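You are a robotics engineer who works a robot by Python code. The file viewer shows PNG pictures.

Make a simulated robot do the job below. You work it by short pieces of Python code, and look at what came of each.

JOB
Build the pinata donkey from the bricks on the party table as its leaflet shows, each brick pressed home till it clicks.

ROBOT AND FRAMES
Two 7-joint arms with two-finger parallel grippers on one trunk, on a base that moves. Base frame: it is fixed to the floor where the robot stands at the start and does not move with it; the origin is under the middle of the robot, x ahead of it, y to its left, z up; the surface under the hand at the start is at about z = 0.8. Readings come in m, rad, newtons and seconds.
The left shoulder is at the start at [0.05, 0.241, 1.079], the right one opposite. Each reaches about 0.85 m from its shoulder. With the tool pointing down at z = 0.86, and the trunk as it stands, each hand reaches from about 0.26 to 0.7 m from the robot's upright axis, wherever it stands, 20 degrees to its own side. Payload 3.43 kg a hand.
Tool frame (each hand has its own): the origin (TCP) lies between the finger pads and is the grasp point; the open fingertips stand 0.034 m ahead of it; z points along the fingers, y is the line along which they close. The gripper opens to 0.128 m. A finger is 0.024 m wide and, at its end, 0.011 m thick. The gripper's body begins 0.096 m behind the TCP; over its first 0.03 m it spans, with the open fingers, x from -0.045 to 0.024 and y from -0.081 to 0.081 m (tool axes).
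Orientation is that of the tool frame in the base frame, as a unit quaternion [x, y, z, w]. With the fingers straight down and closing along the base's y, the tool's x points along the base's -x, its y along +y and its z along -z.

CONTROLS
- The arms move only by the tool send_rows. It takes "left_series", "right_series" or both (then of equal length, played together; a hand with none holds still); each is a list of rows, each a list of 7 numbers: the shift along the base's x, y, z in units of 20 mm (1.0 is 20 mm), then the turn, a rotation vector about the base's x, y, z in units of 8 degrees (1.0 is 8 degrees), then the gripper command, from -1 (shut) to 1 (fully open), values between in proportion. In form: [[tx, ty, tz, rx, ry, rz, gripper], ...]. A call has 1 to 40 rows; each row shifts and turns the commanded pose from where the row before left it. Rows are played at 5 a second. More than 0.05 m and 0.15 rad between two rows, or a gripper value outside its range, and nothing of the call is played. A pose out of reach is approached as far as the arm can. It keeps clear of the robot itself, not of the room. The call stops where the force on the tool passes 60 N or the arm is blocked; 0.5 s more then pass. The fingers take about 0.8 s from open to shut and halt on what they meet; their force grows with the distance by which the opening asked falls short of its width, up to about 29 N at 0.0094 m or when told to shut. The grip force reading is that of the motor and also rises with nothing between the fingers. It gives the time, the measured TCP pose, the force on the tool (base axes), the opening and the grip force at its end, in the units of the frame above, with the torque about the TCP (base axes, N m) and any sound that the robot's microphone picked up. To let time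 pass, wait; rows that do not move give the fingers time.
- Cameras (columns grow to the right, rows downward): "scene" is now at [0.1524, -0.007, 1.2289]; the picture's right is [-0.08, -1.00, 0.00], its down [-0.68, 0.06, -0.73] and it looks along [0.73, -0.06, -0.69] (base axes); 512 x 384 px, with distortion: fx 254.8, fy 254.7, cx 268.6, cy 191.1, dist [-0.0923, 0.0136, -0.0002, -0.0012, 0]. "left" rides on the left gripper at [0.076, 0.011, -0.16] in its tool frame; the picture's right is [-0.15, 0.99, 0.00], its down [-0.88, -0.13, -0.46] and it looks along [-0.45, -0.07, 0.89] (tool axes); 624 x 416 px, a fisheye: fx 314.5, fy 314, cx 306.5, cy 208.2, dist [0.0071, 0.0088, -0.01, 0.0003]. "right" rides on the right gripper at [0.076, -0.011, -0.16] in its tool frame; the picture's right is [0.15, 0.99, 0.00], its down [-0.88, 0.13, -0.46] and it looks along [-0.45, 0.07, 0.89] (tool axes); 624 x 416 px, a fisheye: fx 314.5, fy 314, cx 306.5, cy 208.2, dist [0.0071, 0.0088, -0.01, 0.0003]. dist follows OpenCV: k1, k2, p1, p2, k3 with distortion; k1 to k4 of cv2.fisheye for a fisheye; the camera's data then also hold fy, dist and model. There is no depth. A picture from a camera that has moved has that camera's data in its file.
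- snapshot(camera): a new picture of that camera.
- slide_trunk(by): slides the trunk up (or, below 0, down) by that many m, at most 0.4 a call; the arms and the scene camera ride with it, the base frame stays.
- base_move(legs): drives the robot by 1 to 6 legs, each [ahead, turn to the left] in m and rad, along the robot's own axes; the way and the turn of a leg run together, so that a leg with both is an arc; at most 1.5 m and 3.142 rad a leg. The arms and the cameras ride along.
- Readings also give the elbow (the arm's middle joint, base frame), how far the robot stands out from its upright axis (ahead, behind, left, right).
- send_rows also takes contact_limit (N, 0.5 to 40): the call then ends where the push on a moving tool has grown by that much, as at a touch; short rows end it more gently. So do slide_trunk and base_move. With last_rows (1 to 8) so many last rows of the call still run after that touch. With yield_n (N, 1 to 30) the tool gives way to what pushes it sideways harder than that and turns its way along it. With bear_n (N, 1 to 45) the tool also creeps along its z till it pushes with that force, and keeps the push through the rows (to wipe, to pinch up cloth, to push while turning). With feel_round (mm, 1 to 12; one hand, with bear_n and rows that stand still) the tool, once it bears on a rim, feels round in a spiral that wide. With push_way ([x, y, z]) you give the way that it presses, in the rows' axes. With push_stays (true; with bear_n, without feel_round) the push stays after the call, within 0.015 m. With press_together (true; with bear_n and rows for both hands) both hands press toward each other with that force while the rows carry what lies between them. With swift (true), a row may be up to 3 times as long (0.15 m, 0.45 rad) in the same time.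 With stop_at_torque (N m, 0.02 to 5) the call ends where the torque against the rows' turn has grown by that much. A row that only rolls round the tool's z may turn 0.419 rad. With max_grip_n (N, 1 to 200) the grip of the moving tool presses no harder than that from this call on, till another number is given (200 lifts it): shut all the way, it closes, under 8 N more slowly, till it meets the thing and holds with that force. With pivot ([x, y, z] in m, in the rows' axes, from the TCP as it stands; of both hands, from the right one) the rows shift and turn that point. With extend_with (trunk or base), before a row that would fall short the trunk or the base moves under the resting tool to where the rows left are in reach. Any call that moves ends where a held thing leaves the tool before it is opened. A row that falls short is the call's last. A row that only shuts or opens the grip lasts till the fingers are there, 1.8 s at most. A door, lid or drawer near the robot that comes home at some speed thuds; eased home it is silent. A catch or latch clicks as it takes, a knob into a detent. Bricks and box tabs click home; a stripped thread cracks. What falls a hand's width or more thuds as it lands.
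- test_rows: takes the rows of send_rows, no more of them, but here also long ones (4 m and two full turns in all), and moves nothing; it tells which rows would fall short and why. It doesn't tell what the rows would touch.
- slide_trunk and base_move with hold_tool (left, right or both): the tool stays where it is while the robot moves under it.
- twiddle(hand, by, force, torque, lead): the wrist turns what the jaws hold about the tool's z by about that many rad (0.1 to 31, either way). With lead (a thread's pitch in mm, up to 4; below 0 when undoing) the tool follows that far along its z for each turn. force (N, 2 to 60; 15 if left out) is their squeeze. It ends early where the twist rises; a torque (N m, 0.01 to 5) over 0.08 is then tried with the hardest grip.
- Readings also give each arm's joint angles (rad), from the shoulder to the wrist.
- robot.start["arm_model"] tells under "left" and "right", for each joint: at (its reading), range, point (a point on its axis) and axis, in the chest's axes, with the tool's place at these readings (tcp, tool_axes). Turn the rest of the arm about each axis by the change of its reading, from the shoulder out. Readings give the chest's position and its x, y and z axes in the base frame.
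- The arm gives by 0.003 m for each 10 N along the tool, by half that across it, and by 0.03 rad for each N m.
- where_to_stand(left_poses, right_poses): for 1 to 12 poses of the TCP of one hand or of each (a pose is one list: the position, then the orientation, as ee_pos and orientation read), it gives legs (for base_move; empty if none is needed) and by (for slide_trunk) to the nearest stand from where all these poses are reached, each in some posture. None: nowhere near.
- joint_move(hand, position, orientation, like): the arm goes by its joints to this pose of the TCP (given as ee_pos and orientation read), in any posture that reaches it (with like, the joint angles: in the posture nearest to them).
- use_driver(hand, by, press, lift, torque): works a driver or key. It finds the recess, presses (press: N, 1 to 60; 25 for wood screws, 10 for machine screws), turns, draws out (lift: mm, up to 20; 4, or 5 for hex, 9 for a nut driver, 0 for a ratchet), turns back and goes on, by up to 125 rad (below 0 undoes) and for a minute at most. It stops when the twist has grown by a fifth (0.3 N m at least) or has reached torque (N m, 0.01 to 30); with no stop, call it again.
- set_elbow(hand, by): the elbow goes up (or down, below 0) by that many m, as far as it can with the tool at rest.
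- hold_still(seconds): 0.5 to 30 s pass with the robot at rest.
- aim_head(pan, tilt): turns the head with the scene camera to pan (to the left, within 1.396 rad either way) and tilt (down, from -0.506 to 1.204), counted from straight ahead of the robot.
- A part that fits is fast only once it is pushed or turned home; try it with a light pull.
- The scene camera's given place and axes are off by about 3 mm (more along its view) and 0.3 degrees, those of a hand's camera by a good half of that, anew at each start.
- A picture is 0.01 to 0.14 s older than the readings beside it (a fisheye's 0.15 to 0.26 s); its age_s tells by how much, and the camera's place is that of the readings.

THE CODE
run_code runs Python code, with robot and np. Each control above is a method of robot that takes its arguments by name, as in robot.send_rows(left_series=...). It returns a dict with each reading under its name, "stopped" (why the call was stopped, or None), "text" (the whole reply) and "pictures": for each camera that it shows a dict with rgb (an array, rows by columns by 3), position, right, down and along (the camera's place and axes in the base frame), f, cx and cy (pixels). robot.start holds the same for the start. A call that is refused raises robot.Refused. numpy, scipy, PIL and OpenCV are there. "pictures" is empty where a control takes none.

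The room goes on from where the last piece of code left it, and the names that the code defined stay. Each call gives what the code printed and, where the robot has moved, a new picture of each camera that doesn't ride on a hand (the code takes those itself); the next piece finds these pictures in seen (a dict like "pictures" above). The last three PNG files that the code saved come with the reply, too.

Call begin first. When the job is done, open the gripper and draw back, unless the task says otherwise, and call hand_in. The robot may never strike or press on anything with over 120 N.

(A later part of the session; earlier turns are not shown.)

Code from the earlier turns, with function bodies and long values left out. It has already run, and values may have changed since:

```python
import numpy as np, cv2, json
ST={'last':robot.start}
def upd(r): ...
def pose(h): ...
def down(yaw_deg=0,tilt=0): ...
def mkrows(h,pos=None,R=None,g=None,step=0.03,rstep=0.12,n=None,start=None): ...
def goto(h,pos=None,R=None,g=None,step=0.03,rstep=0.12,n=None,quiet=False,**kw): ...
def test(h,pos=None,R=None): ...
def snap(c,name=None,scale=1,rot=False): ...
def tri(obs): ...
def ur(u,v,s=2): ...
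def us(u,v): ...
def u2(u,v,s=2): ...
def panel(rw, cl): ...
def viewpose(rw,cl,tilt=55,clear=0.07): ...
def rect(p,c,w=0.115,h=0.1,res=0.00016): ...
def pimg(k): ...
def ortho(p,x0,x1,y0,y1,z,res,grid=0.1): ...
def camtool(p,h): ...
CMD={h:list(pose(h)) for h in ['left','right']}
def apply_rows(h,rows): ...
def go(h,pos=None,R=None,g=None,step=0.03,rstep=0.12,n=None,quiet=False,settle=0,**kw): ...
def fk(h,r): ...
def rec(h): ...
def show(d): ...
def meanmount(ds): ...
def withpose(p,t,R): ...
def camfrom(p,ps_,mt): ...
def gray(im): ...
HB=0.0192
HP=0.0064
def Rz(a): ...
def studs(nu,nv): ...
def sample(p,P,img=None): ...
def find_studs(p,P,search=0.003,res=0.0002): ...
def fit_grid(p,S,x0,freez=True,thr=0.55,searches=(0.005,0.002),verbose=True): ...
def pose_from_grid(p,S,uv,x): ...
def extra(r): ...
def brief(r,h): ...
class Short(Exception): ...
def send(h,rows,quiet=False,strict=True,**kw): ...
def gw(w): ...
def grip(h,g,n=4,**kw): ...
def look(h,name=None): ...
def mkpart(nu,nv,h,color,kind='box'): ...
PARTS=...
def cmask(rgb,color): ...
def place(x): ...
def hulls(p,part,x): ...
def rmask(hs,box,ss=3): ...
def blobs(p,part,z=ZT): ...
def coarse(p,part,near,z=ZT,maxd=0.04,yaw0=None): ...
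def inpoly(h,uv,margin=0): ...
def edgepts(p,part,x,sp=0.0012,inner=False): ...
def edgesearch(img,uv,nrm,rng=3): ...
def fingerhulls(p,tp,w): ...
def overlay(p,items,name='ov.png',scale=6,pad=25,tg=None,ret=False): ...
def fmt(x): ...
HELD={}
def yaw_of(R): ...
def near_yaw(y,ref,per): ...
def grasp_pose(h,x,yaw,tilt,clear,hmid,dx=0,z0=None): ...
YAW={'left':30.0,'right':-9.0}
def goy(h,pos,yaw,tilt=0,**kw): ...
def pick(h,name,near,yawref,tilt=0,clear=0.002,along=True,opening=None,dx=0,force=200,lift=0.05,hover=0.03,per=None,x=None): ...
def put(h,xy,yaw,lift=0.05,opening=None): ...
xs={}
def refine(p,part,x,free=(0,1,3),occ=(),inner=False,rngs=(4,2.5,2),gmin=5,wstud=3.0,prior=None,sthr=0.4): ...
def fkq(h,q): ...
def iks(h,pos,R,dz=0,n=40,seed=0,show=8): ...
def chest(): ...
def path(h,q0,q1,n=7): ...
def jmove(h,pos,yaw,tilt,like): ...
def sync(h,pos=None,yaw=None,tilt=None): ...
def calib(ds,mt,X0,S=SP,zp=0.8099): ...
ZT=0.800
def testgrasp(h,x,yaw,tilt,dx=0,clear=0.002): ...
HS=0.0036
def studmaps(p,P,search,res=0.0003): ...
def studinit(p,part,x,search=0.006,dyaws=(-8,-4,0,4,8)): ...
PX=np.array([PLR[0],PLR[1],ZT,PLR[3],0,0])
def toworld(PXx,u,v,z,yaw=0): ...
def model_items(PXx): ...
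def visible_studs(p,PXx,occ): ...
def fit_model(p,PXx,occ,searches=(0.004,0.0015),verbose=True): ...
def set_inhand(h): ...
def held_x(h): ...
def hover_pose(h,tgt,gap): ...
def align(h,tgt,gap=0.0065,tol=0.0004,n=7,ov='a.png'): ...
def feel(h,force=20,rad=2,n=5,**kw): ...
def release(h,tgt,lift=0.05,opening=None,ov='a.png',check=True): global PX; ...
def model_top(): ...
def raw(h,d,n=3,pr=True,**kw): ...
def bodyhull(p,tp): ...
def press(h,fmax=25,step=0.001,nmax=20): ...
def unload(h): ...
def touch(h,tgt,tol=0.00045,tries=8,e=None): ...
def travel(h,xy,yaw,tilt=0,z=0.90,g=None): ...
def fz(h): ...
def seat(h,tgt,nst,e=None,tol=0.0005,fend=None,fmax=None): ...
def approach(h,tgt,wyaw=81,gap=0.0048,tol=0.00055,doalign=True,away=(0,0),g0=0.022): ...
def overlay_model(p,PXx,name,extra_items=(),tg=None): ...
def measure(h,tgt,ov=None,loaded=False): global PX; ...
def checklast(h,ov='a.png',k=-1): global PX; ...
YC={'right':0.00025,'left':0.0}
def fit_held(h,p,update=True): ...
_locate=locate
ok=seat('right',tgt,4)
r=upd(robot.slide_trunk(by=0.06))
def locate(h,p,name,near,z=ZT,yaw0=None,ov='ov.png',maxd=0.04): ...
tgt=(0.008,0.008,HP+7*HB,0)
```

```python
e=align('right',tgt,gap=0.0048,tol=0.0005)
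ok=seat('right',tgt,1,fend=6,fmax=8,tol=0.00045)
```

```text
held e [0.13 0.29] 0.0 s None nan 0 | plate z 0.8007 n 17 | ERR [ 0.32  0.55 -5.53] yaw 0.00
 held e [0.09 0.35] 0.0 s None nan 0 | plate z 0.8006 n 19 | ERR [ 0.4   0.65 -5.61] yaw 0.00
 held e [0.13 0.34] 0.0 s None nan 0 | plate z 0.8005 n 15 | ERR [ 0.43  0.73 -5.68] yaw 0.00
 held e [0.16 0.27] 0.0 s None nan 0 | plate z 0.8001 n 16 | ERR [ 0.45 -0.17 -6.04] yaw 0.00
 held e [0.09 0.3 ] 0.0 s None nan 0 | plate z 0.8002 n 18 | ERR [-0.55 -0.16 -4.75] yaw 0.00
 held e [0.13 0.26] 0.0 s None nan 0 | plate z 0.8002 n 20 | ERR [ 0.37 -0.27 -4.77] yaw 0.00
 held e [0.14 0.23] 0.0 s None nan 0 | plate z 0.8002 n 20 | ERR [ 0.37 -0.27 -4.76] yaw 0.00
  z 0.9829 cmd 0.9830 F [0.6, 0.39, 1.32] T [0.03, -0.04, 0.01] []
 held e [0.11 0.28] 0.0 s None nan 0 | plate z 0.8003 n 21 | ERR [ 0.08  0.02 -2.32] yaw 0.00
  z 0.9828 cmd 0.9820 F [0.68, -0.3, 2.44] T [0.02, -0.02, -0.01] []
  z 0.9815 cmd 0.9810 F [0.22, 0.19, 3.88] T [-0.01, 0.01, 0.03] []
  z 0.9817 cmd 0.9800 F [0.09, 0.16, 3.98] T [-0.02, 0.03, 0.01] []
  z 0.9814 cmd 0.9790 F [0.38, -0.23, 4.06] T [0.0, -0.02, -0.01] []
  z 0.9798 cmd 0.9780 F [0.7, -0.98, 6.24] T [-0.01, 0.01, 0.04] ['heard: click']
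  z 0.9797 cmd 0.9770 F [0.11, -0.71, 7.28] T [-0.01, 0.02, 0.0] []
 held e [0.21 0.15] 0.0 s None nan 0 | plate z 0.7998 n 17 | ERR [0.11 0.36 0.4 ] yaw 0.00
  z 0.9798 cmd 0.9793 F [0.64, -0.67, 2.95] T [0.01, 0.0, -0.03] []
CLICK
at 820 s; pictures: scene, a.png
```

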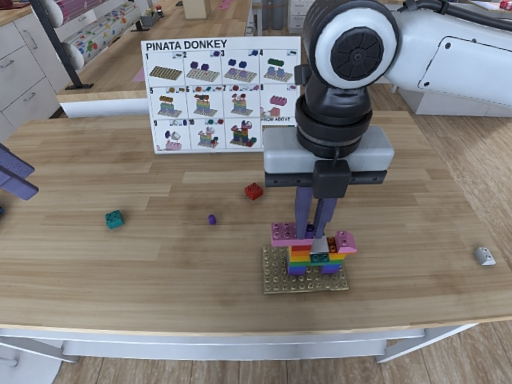

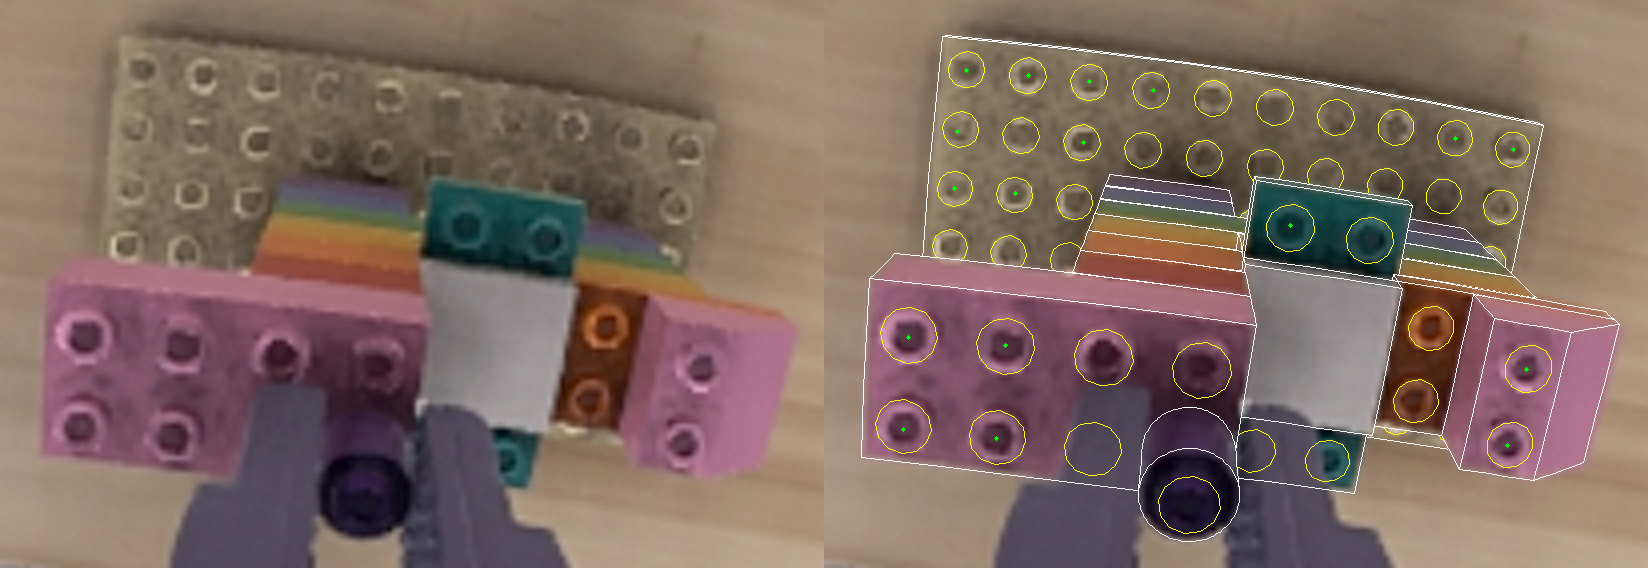

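```python
release('right',tgt,ov='b.png')
travel('right',[0.578,0.028],150,z=0.89,g=gw(0.07))
pick('right','round',[0.585,0.035],150,clear=0.0055,force=20,dx=-0.003)
tgt=(0.008,-0.008,HP+7*HB,0)
approach('right',tgt,wyaw=172.8,doalign=False,away=(0,-0.002),g0=0.027)
e,ey,p=measure('right',tgt,'a.png')
```

```text
plate [0.4417 -0.1406 0.7996] yaw 82.98 rp -0.20 -0.02 n 22 res 0.26
 stud offsets u,v mm [[-0.0, -0.3]]
round iou 0.42 stud 0.73 | [0.5827 0.0329 0.8000] yaw 3.89 n 34 res 0.11 bias -0.27 studs 1 [ 0.12 -0.26]
round iou 0.40 stud 0.71 | [0.5833 0.0323 0.8000] yaw 8.01 n 38 res 0.14 bias -0.28 studs 1 [-0.13 -0.23]
right t 835.8 pos [0.5862 0.0321 0.8389] eul [  0.14  -0.08 149.98] F [-0.03, -0.06, -0.19] T [-0.02, -0.01, 0.03] w 0.0144 gf 16.7
right t 837.3 pos [0.5859 0.031  0.8892] eul [  0.06  -0.22 149.98] F [-0.15, 0.17, 0.39] T [0.03, -0.01, 0.02] w 0.0144 gf 16.6
 held e [-2.95  0.4 ] 0.0 s None nan 0 | plate z 0.8001 n 15 | ERR [ -1.52   0.17 -26.57] yaw 0.00
 held e [-2.26  0.58] 0.0 s None nan 0 | plate z 0.8000 n 13 | ERR [ 0.65  2.17 -6.06] yaw 0.00
at 844 s; pictures: scene, b.png, ov.png, a.png
```

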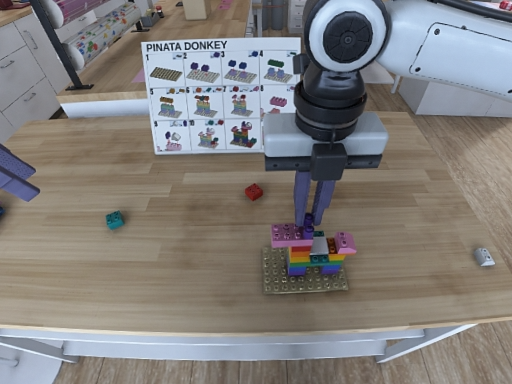

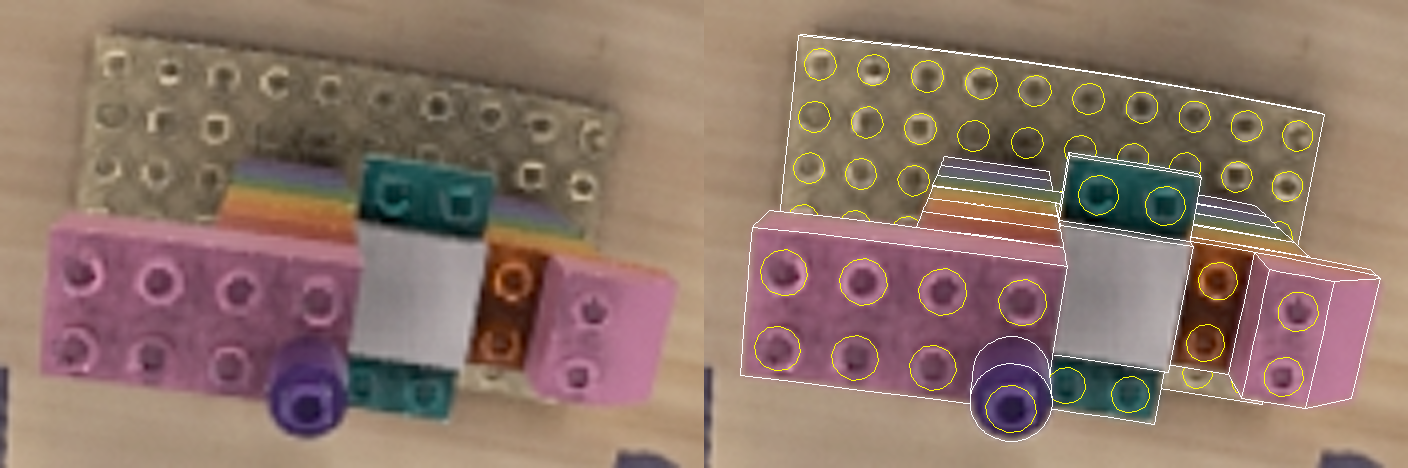

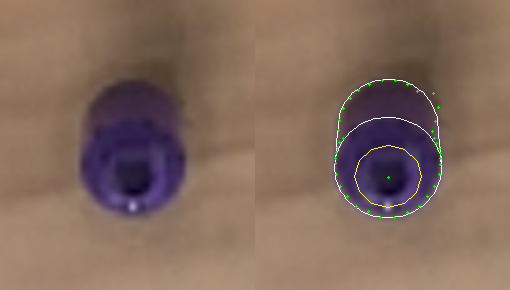

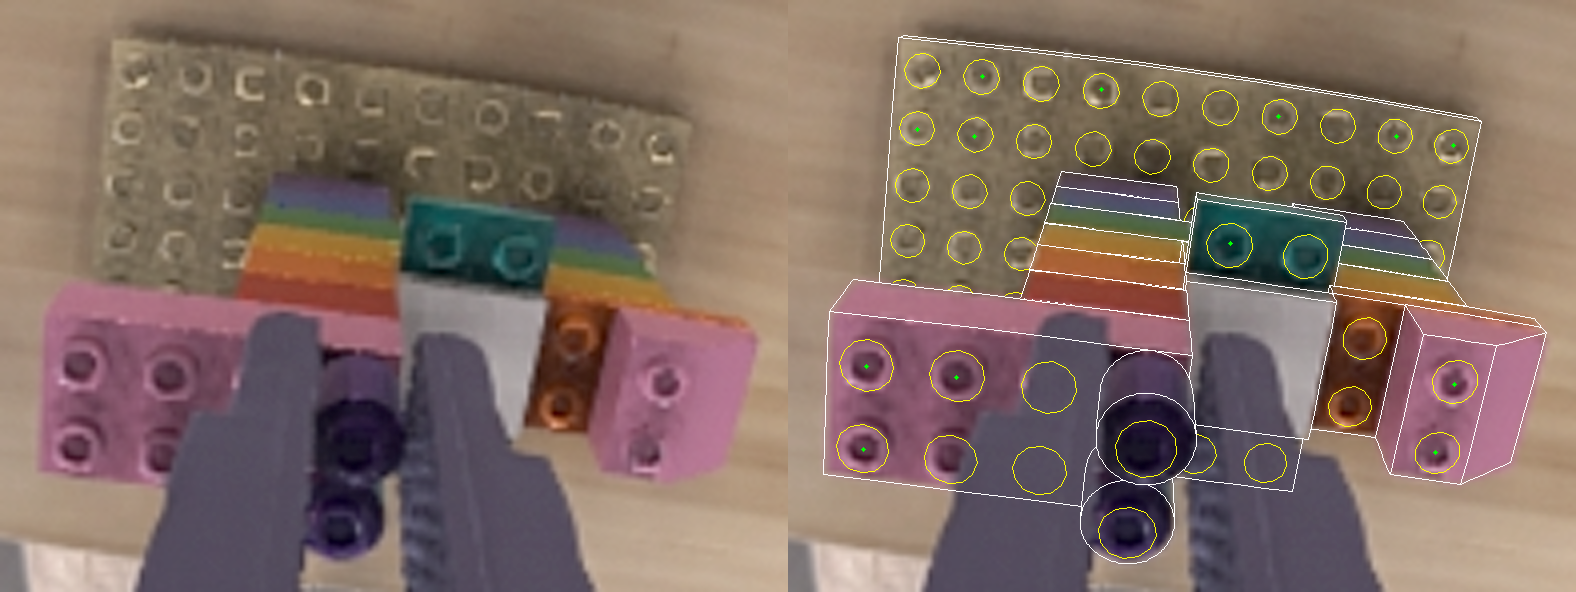

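```python
_fit_held=fit_held
def fit_held(h,p,update=True):
    if HELD[h].get('frozen'): return held_x(h)
    return _fit_held(h,p)
H=HELD['right']; H['c']=np.array([-0.00285,0.0003,H['c'][2]]); H['frozen']=True
e=align('right',(0.008,-0.0082,HP+7*HB,0),gap=0.0048,tol=0.0005)
ok=seat('right',tgt,1,fend=6,fmax=7,tol=0.0005)
```

```text
plate z 0.8000 n 13 | ERR [ 0.7   1.72 -6.05] yaw 0.00
 plate z 0.7999 n 13 | ERR [-0.33  0.69 -4.9 ] yaw 0.00
 plate z 0.7997 n 16 | ERR [-0.34 -0.17 -5.08] yaw 0.00
 plate z 0.7998 n 16 | ERR [-0.34  0.03 -5.07] yaw 0.00
  z 0.9841 cmd 0.9826 F [-0.31, -0.34, 3.29] T [-0.02, -0.02, -0.02] []
 plate z 0.8000 n 17 | ERR [-0.34  0.27 -3.84] yaw 0.00
  z 0.9841 cmd 0.9816 F [-0.35, -0.55, 7.25] T [-0.04, 0.05, 0.0] []
 plate z 0.8004 n 18 | ERR [-0.43  0.17 -3.4 ] yaw 0.00
  z 0.9841 cmd 0.9839 F [-0.02, 0.33, 3.06] T [0.01, -0.01, 0.02] []
NO CLICK
at 848 s; pictures: scene, a.png
```

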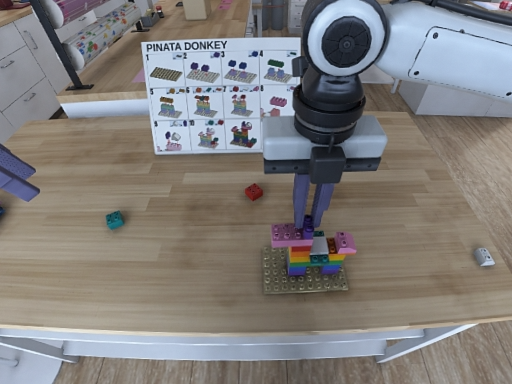

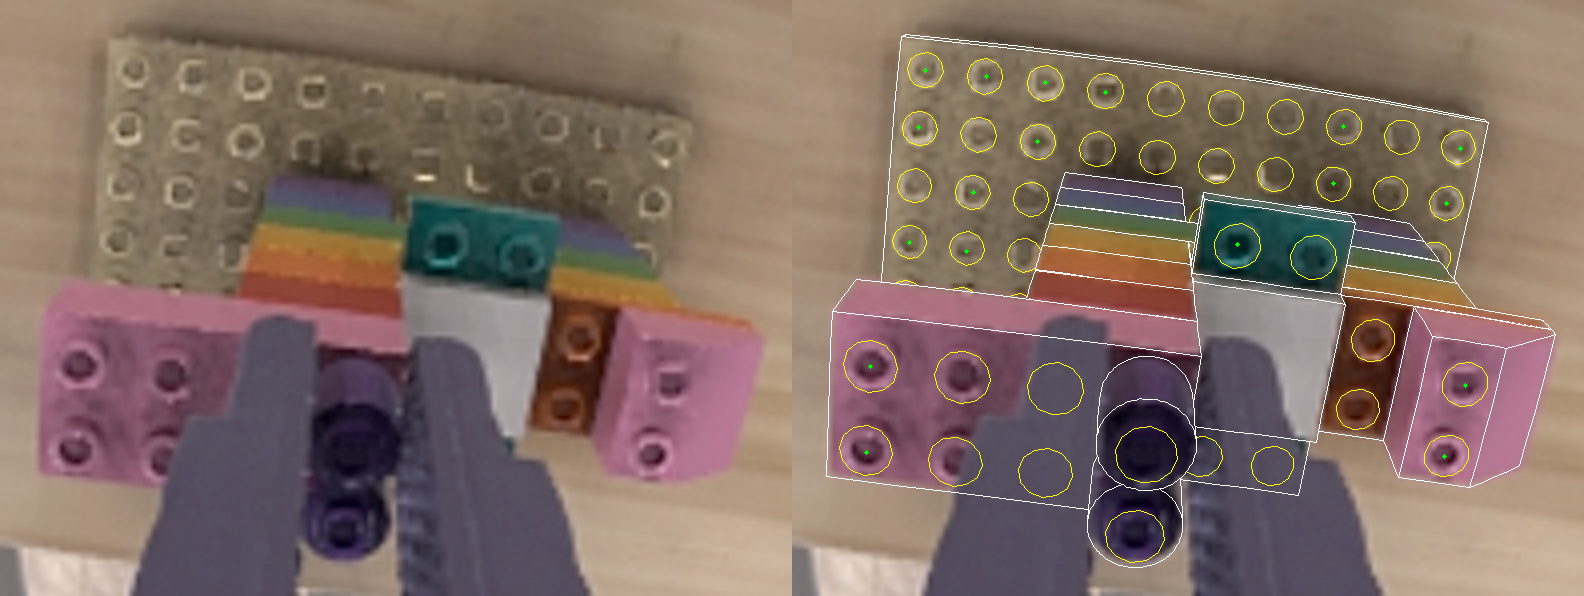

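```python
def probe(h,tgt,offs,tol=0.0003,sunk=0.0029):
    for off in offs:
        t2=(tgt[0]+off[0],tgt[1]+off[1])+tuple(tgt[2:])
        for k in range(4):
            e,ey,_=measure(h,t2,None,loaded=True)
            raw(h,np.array([0,0,0.0022]),n=1,pr=False)
            goy(h,CMD[h][0]+[e[0]*0.8,e[1]*0.8,0],YAW[h],HELD[h]['tilt'],settle=2,quiet=True)
            e,ey,_=measure(h,t2,None)
            r=raw(h,np.array([0,0,e[2]+0.0036-0.0014]),n=3)
            e,ey,_=measure(h,tgt,'a.png',loaded=True)
            if -e[2]<sunk or 'click' in r['text']: return True
            if np.linalg.norm((Rz(PX[3]).T@e)[:2]+off)<tol: break
    return False
print(probe('right',tgt,[(0,0),(0,0.0004),(0,-0.0004)]))
```

```text
plate z 0.7999 n 14 | ERR [-0.41  0.34 -3.87] yaw 0.00
 plate z 0.8006 n 19 | ERR [ 0.64 -0.02 -5.19] yaw 0.00
  z 0.9827 cmd 0.9831 F [0.71, 0.27, 1.51] T [0.03, -0.05, 0.0] []
 plate z 0.7998 n 18 | ERR [ 0.22  0.45 -2.56] yaw 0.00
True
at 850 s; pictures: scene, a.png
```

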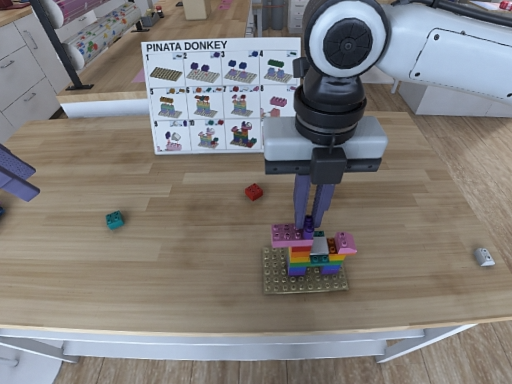

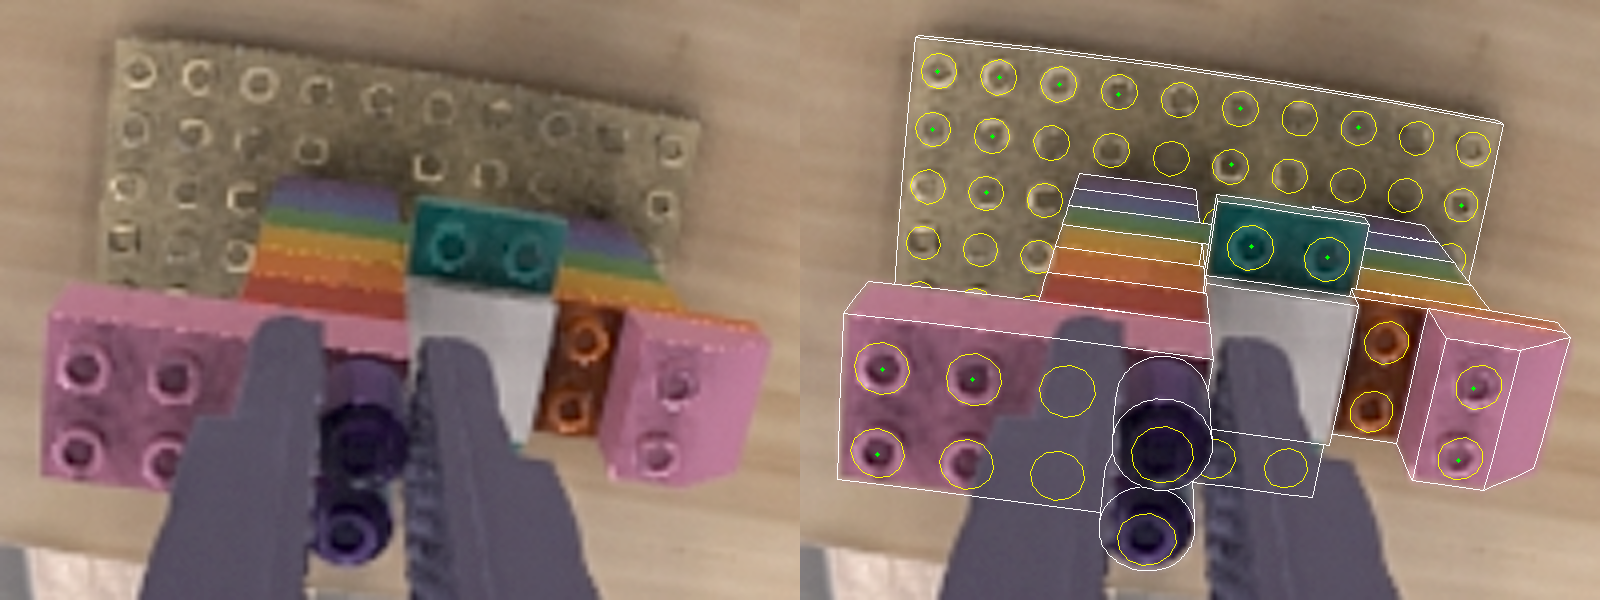

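```python
ok=press('right',fmax=8)
if ok: raw('right',np.array([0,0,-0.001]),n=2)
measure('right',tgt,'a.png',loaded=True); unload('right'); print(ok)
```

```text
z 0.9826 cmd 0.9821 F [0.8, 0.24, 2.71] T [-0.01, 0.04, -0.01] []
  z 0.9828 cmd 0.9811 F [0.34, -0.24, 3.9] T [0.03, 0.03, 0.02] []
  z 0.9809 cmd 0.9801 F [-0.27, -0.34, 3.37] T [0.01, 0.01, -0.01] []
  z 0.9794 cmd 0.9791 F [-0.01, 0.07, 3.49] T [0.01, -0.01, -0.02] ['heard: click']
  z 0.9792 cmd 0.9781 F [-0.07, -0.33, 4.77] T [-0.05, -0.01, -0.02] []
 plate z 0.7995 n 21 | ERR [0.21 0.57 0.61] yaw 0.00
  z 0.9792 cmd 0.9795 F [-0.03, 0.4, 2.98] T [0.01, 0.03, 0.0] []
True
at 854 s; pictures: scene, a.png
```

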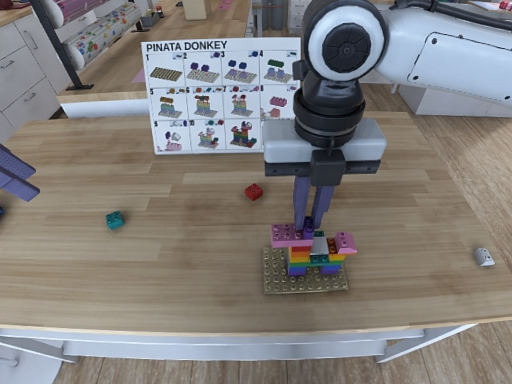

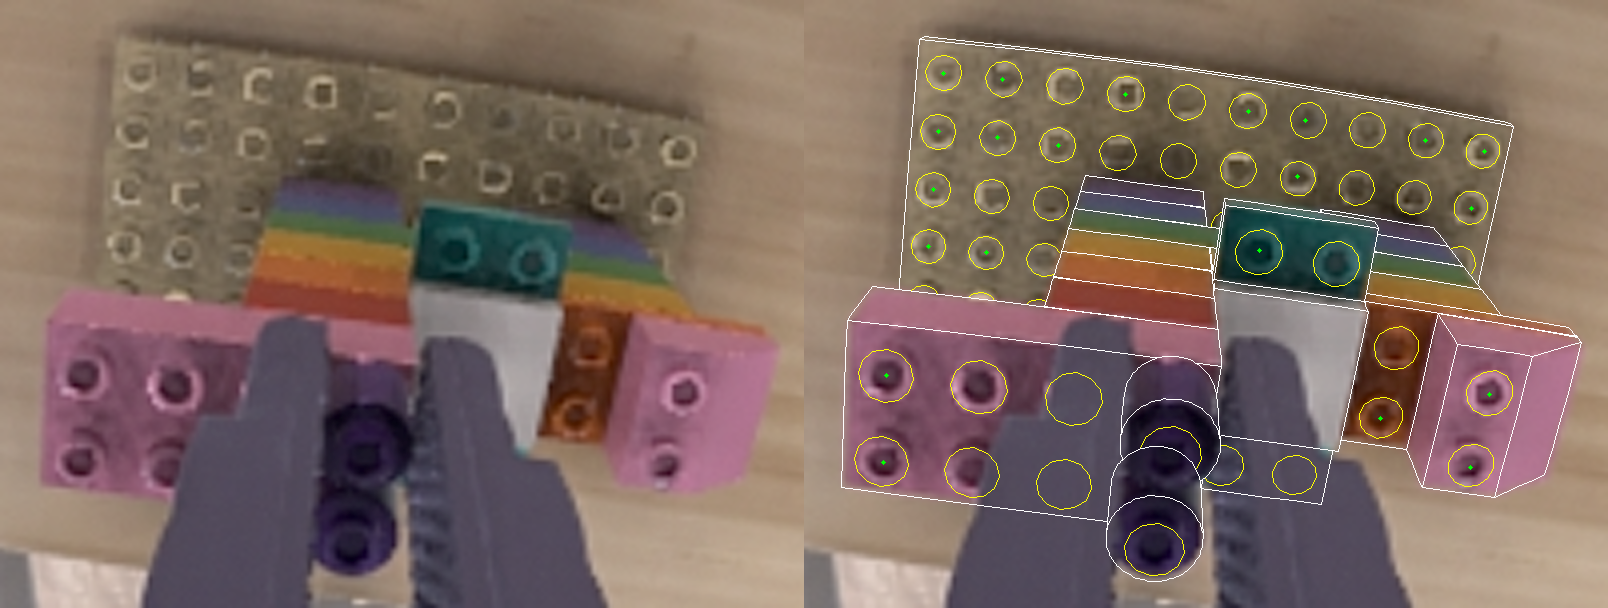

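```python
release('right',tgt,ov='b.png')
travel('right',[0.386,-0.533],82,z=0.90,g=gw(0.08))
print(ST['last']['right_joint angles'])
pick('right','wslope',xs['wslope'],82,x=xs['wslope'],clear=0.002,dx=0.002)
go('right',[0.386,-0.45,1.03],quiet=True)
goy('right',[0.42,0.07,1.03],150,quiet=True)
print(ST['last']['right_joint angles'])
test('right',[0.42,0.07,0.84],down(200)); 
```

```text
plate [0.4416 -0.1425 0.8001] yaw 83.05 rp -0.32 0.00 n 26 res 0.24
 stud offsets u,v mm [[0.3, -0.2]]
[1.534, 1.52, -1.538, 1.873, 1.569, -1.573, -1.243]
wslope iou 0.91 stud 0.88 | [0.3877 -0.5321 0.8000] yaw -97.26 n 104 res 0.62 bias -0.74 studs 2 [-0.08  0.71]
right t 870.0 pos [ 0.3875 -0.5305  0.8358] eul [ 0.    0.   82.62] F [-0.2, 0.05, -0.14] T [-0.02, -0.02, 0.04] w 0.0308 gf 29.2
right t 871.5 pos [ 0.3872 -0.5302  0.8867] eul [ 0.09 -0.08 82.62] F [-0.25, 0.21, 0.11] T [-0.03, -0.06, 0.01] w 0.0308 gf 28.7
[1.813, -0.208, -1.37, 1.484, 1.798, -1.737, -1.049]
every row is in reach
at 877 s; pictures: scene, b.png, ov.png
```

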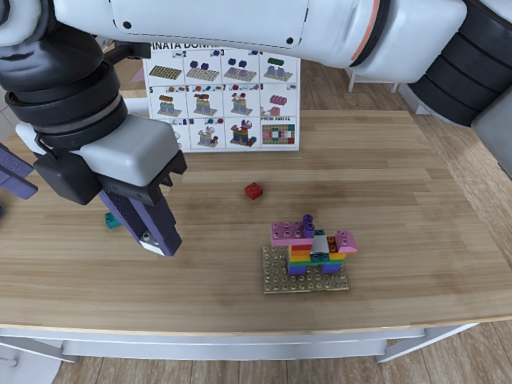

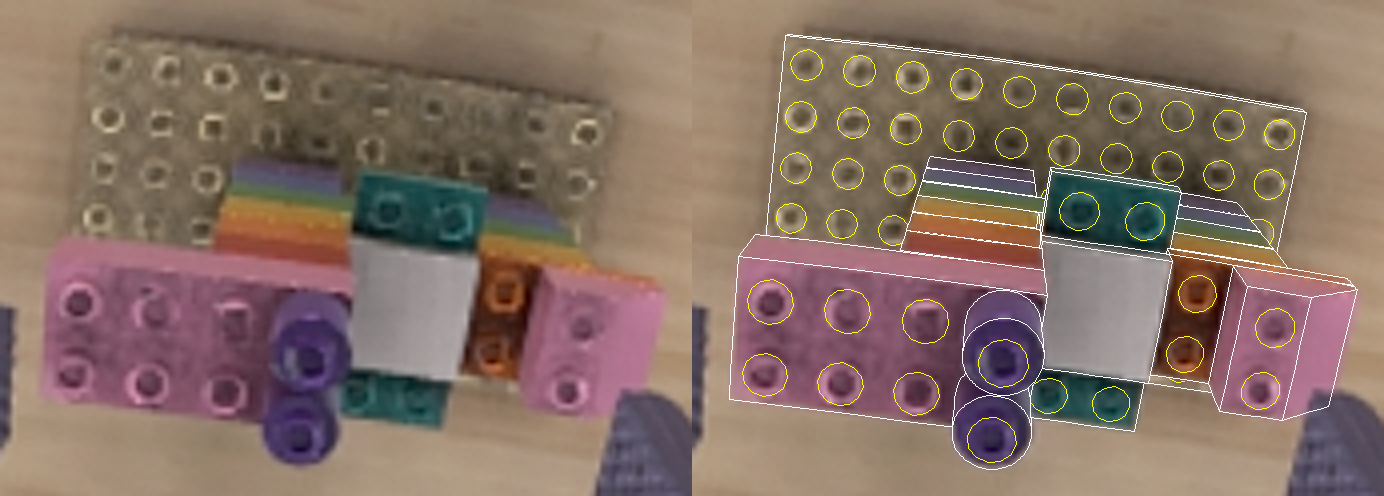

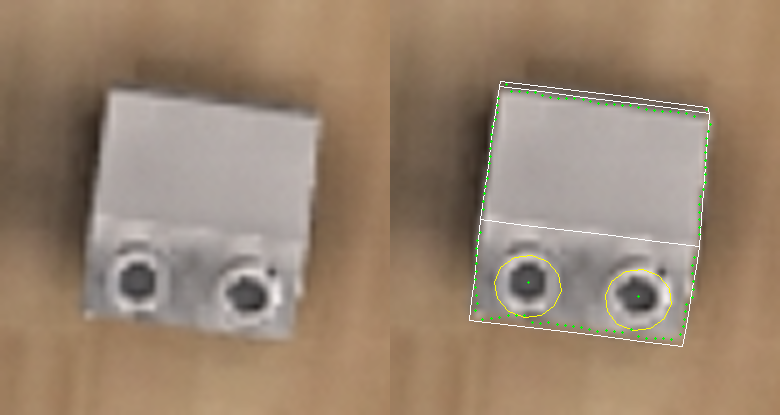

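```python
goy('right',[0.44,0.08,0.95],215,quiet=True)
print(ST['last']['right_joint angles'],ST['last']['right_elbow'])
put('right',[0.44,0.08],215)
print(ST['last']['right_joint angles'],ST['last']['right_elbow'])
goy('right',[0.44,0.07,1.03],150,quiet=True)
goy('right',[0.42,-0.33,1.04],82,quiet=True)
sync('left',[0.55,0.30,1.0],-70,10)
goy('left',[0.62,0.26,0.89],-70,0,g=gw(0.08),settle=3)
print(ST['last']['left_joint angles'])
xs['t22'],_=locate('left',look('left'),'t22',[0.62,0.26])
```

```text
[1.649, -0.234, -1.484, 1.452, 1.637, -1.648, -2.22] [0.4113, -0.2163, 1.1591]
right t 883.5 pos [0.4379 0.0798 0.8363] eul [   0.11   -0.03 -145.2 ] F [0.75, -0.23, 1.07] T [0.03, 0.01, 0.0] w 0.0308 gf 28.9
right t 886.1 pos [0.4375 0.0783 0.8855] eul [   0.     0.  -145.2] F [-0.1, -0.4, 1.1] T [-0.05, -0.02, -0.02] w 0.0476 gf 0.1
[1.529, -0.225, -1.59, 1.478, 1.529, -1.557, -2.204] [0.4086, -0.22, 1.1252]
left t 894.4 pos [0.6197 0.2605 0.889 ] eul [ -0.16   0.03 -69.8 ] F [0.18, -0.23, -0.51] T [0.03, -0.03, -0.02] w 0.0797 gf 0.1
[1.3, 1.045, -1.246, 1.644, 1.443, -1.67, -0.489]
t22 iou 0.83 stud 0.74 | [0.6210 0.2603 0.8000] yaw 19.97 n 106 res 0.11 bias -0.37 studs 4 [ 0.6 -0.1]
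at 894 s; pictures: scene, ov.png
```

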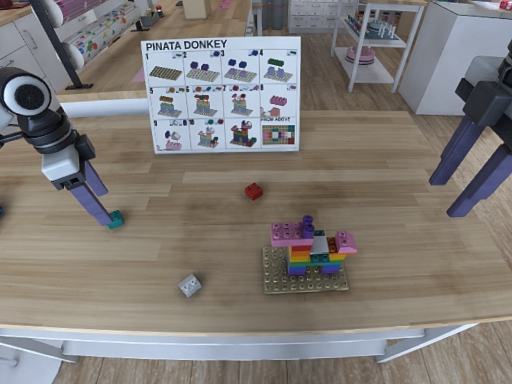

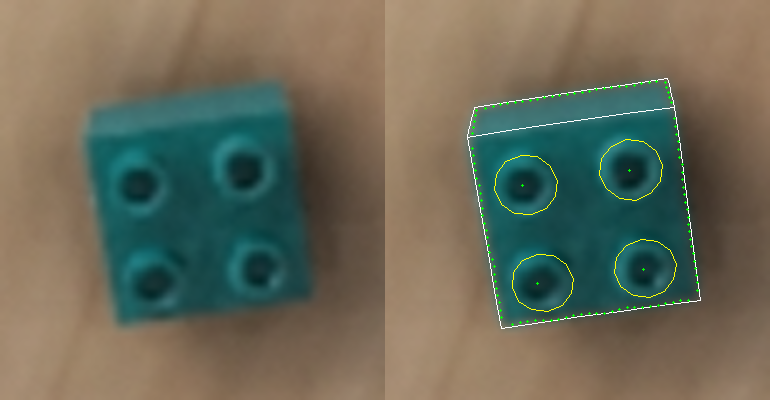

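```python
pick('left','t22',xs['t22'],-70,x=xs['t22'],clear=0.003)
set_inhand('left')
for k in range(3):
    go('left',CMD['left'][0]+[-0.02,-0.04,0],settle=3,quiet=True); fit_held('left',look('left')); print()
put('left',[0.55,0.07],-97)
goy('left',[0.44,0.08,0.89],-145,0,g=gw(0.08),settle=3)
xs['wslope'],_=locate('left',look('left'),'wslope',[0.44,0.08],yaw0=np.radians(35))
print(ST['last']['left_joint angles'],ST['last']['left_elbow'])
```

```text
t22 iou 0.82 stud 0.70 | [0.6204 0.2608 0.8000] yaw 19.94 n 106 res 0.12 bias -0.45 studs 4 [ 0.57 -0.15]
left t 899.7 pos [0.6202 0.2608 0.8364] eul [ -0.07   0.09 -70.37] F [0.03, -0.1, 0.13] T [0.0, 0.0, 0.01] w 0.031 gf 29.3
left t 901.2 pos [0.62   0.2608 0.8863] eul [ -0.23   0.12 -70.37] F [-0.15, -0.18, 0.21] T [-0.01, 0.02, -0.01] w 0.031 gf 28.9
 held e [-0.51  0.08] 0.3 s [-0.16 -0.33] -0.0 3 |
 held e [-0.5   0.09] 0.2 s [-0.22 -0.34] 0.3 3 |
 held e [-0.5  0.1] 0.3 s [-0.24 -0.3 ] 0.2 3 |
left t 907.9 pos [0.5498 0.0698 0.8368] eul [  0.11  -0.4  -96.97] F [0.24, 0.23, -0.01] T [0.0, 0.02, 0.0] w 0.031 gf 29.3
left t 910.5 pos [0.5493 0.0701 0.8877] eul [  0.07   0.25 -96.89] F [0.3, -0.8, 0.0] T [-0.02, 0.01, 0.01] w 0.0479 gf 0.0
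left t 912.6 pos [0.4398 0.0793 0.8903] eul [  -0.07    0.14 -145.09] F [-0.44, 0.11, 0.07] T [0.0, -0.03, -0.01] w 0.0799 gf 0.1
wslope iou 0.91 stud 0.83 | [0.4393 0.0809 0.8000] yaw 35.01 n 104 res 0.61 bias -0.41 studs 2 [0.23 0.18]
[1.316, 0.763, -1.337, 2.265, 1.461, -1.731, -0.901] [0.4378, 0.3786, 1.0806]
at 913 s; pictures: scene, ov.png
```

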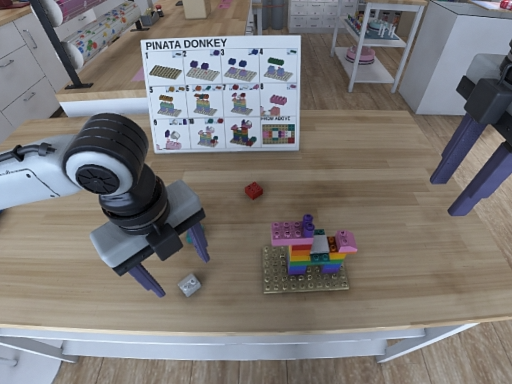

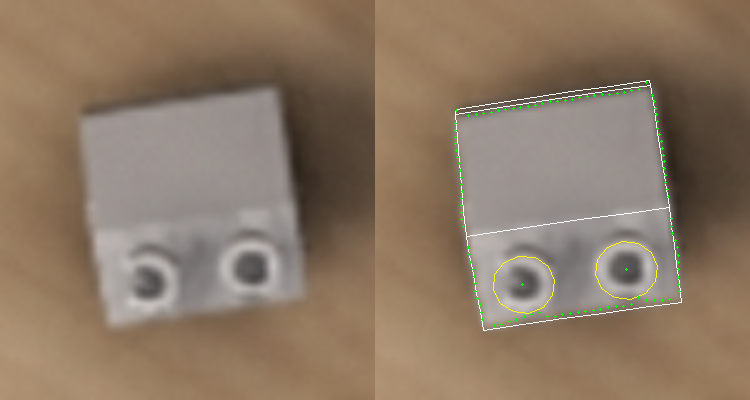

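```python
YC['left']=-0.00025
pick('left','wslope',xs['wslope'],-145,x=xs['wslope'],clear=0.002,dx=0.003)
tgt=(0.048,0,HP+7*HB,0)
set_inhand('left'); HELD['left']['wyaw']=-97
pos,yaw=hover_pose('left',tgt,0.045); print(pos,yaw)
go('left',np.r_[CMD['left'][0][:2],pos[2]],quiet=True)
goy('left',pos,yaw,settle=3)
print(ST['last']['left_joint angles'],ST['last']['left_elbow'])
measure('left',tgt,'b.png')
pos,yaw=hover_pose('left',tgt,0.015); goy('left',pos,yaw,step=0.01,settle=3)
measure('left',tgt,'a.png');
```

```text
wslope iou 0.91 stud 0.74 | [0.4397 0.0806 0.8000] yaw 34.82 n 104 res 0.66 bias -0.49 studs 2 [0.15 0.23]
left t 918.3 pos [0.4378 0.0781 0.8366] eul [   0.      0.   -144.98] F [0.01, 0.06, -0.05] T [-0.01, 0.02, 0.02] w 0.0313 gf 28.7
left t 919.8 pos [0.4369 0.0799 0.8849] eul [   0.      0.   -144.98] F [-0.06, -0.38, 0.2] T [0.03, -0.01, -0.01] w 0.0313 gf 29.6
[ 0.4463 -0.0977  1.0219] -96.95152783975963
left t 923.5 pos [ 0.4457 -0.0997  1.0222] eul [  0.08   0.09 -96.73] F [0.14, 0.05, -0.18] T [0.02, 0.02, 0.0] w 0.0313 gf 28.7
[1.834, 0.159, -1.47, 1.714, 1.85, -1.674, 0.051] [0.4759, 0.1958, 1.2254]
 held e [2.41 0.05] 0.3 s [ 2.42 -0.38] 0.0 1 | plate z 0.8002 n 9 | ERR [  2.78  -0.52 -44.8 ] yaw -0.74
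left t 924.8 pos [ 0.4457 -0.096   0.9904] eul [  0.07   0.25 -97.38] F [-0.27, 0.27, -0.3] T [-0.05, 0.02, -0.02] w 0.0313 gf 28.8
 held e [ 2.51 -0.02] 0.1 s [ 2.31 -0.24] 0.5 2 | plate z 0.8013 n 11 | ERR [ -0.71  -0.66 -14.03] yaw -0.15
at 925 s; pictures: scene, ov.png, b.png, a.png
```

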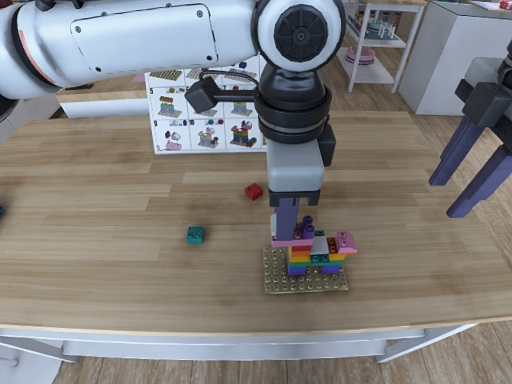

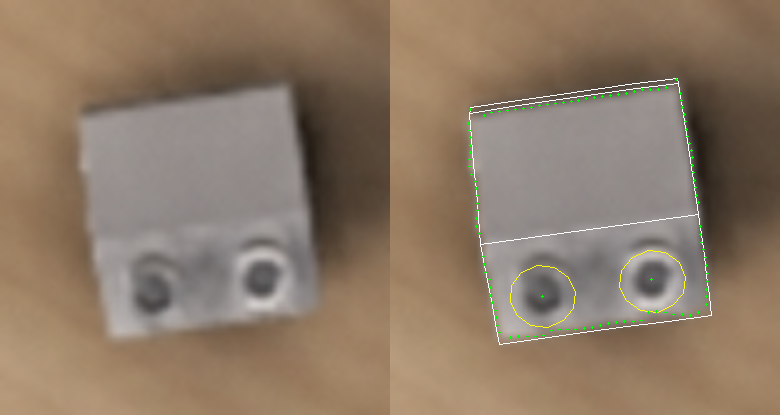

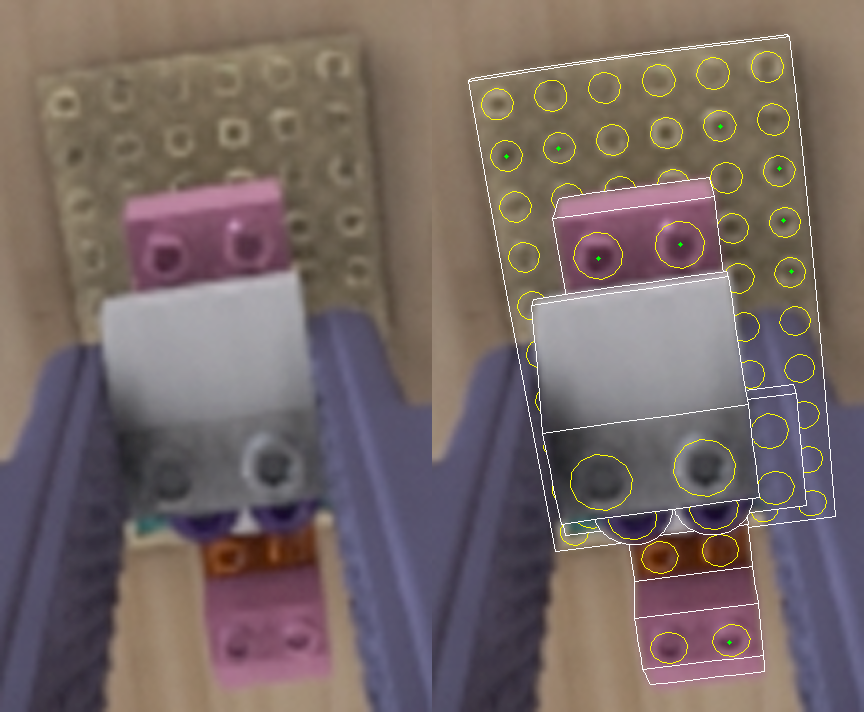

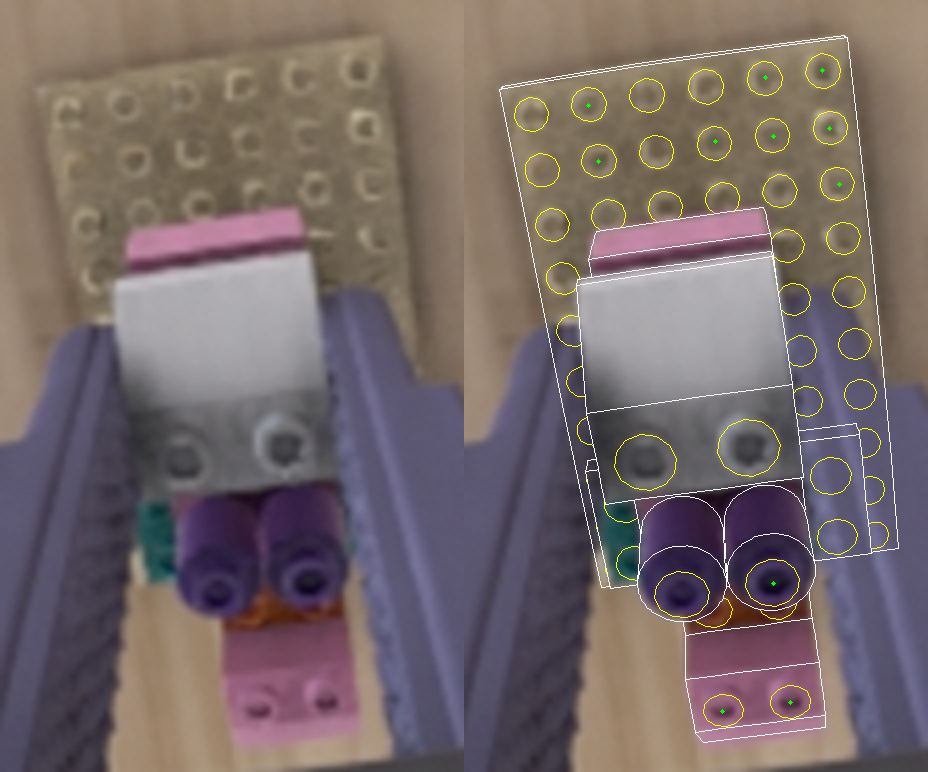

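```python
PXL=PX.copy()
U=Rz(PX[3])[:,0]
go('left',CMD['left'][0]+U*0.07+[0,0,0.02],quiet=True)
def holdpose(PXx,u,gap,tilt=55):
    R=down(np.degrees(PXx[3]),tilt); T=toworld(PXx,u,0,HP+8*HB+HS)
    return T[:3]+[0,0,gap]-R.apply([0.012,0,0.034]),R
PX=np.array([0.4416,-0.1425,0.8,np.radians(83.0),0,0])
pos,R=holdpose(PX,0.0,0.03); print(pos); test('right',pos,R)
goy('right',pos+[0,-0.08,0.02],83,55,g=gw(0.09),quiet=True)
go('right',pos,settle=3)
sync('right')
print(ST['last']['right_joint angles'],ST['last']['right_elbow'])
checklast('right','a.png'); look('right','b.png');
```

```text
[ 0.439  -0.1633  1.0229]
every row is in reach
right t 929.6 pos [ 0.4404 -0.1627  1.022 ] eul [  0.06 -54.94  83.02] F [-0.08, 0.13, -0.24] T [0.01, 0.01, 0.01] w 0.0902 gf 0.1
[1.375, 1.161, -1.279, 2.138, 2.204, -0.963, -0.81] [0.1985, -0.5553, 1.119]
Traceback (most recent call last):
  File "code95", line 14, in <module>
    checklast('right','a.png'); look('right','b.png');
    ~~~~~~~~~^^^^^^^^^^^^^^^^^
  File "code70", line 35, in checklast
    p=look(h); PX,S,uv=fit_model(p,PX,fingerhulls(p,CMD[h],ST['last'][h+'_width'])+[bodyhull(p,CMD[h])])
                       ~~~~~~~~~^^^^^^^^^^^^^^^^^^^^^^^^^^^^^^^^^^^^^^^^^^^^^^^^^^^^^^^^^^^^^^^^^^^^^^^^
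  File "code54", line 25, in fit_model
    if len(S)<6: raise RuntimeError('too few studs %d'%len(S))
                 ^^^^^^^^^^^^^^^^^^^^^^^^^^^^^^^^^^^^^^^^^^^^^
RuntimeError: too few studs 3
at 930 s; pictures: scene
```

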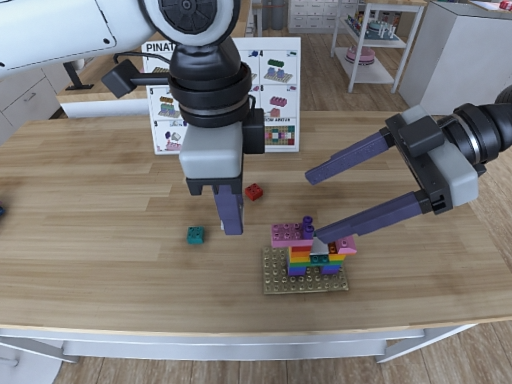

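```python
p=look('right','b.png'); overlay_model(p,PX,'a.png')
```

```text
at 930 s; pictures: b.png, a.png
```

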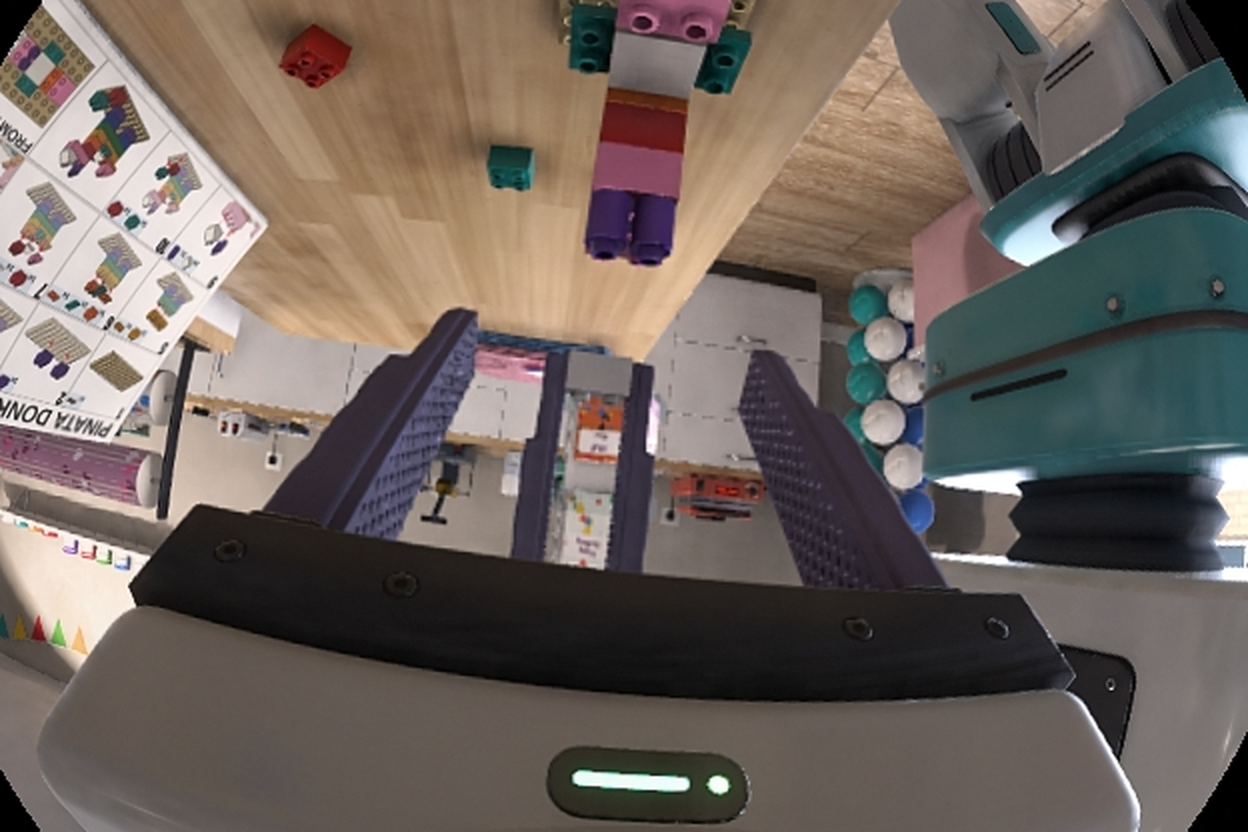

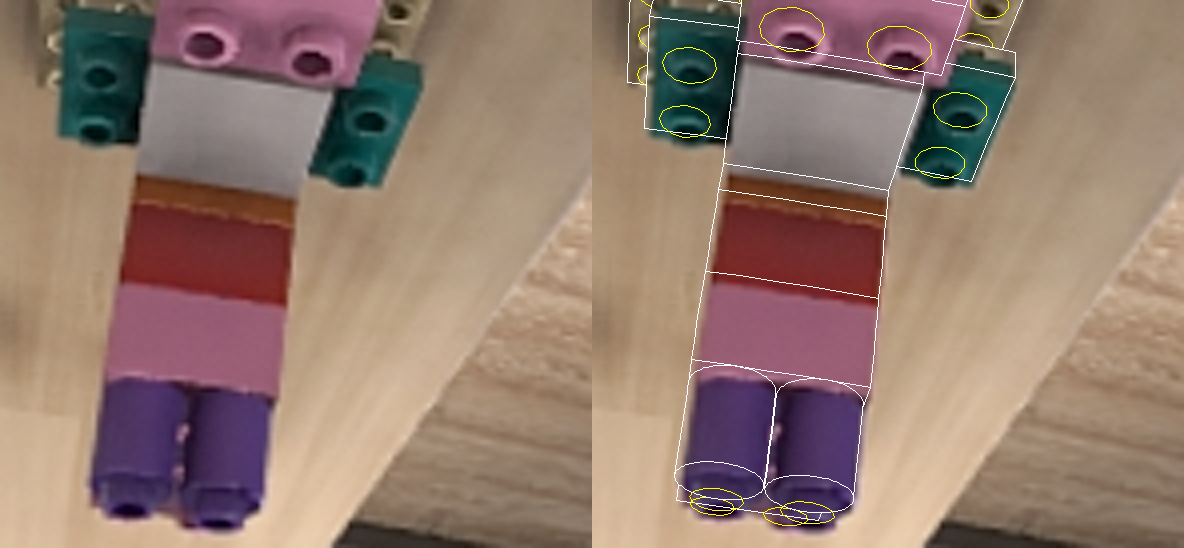

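```python
V=Rz(PX[3])[:,1]
grip('right',gw(0.004),n=5)
pos,R=holdpose(PX,0.0085,0.005); pos=pos+V*0.0006
go('right',pos+[0,0,0.01],step=0.008,quiet=True)
go('right',pos,step=0.004,settle=3,contact_limit=2)
for k in range(10):
    r=raw('right',np.array([0,0,-0.001]),n=2)
    if fz('right')>1.5: break
look('right','b.png'); look('left','a.png');
```

```text
right t 932.3 pos [ 0.4386 -0.1636  1.022 ] eul [  0.06 -54.94  83.02] F [0.23, -0.05, -0.01] T [0.01, 0.0, 0.03] w 0.0039 gf 0.0
right t 934.7 pos [ 0.439  -0.1555  0.9987] eul [  0.06 -54.94  83.02] F [-0.14, 0.06, 0.05] T [-0.01, -0.01, 0.02] w 0.0039 gf 0.1
  z 0.9969 cmd 0.9969 F [-0.1, 0.22, 0.19] T [0.02, 0.04, -0.01] []
  z 0.9967 cmd 0.9959 F [-0.12, -0.03, 0.37] T [-0.02, 0.01, 0.03] []
  z 0.9967 cmd 0.9949 F [0.14, -0.28, -0.47] T [-0.04, 0.01, 0.02] []
  z 0.9939 cmd 0.9939 F [-0.07, -0.11, 0.29] T [-0.02, 0.04, -0.02] []
  z 0.9925 cmd 0.9929 F [0.3, 0.48, 0.55] T [0.03, 0.0, 0.01] []
  z 0.9924 cmd 0.9919 F [-0.17, -0.05, 2.67] T [0.06, -0.02, -0.01] []
at 939 s; pictures: scene, b.png, a.png
```

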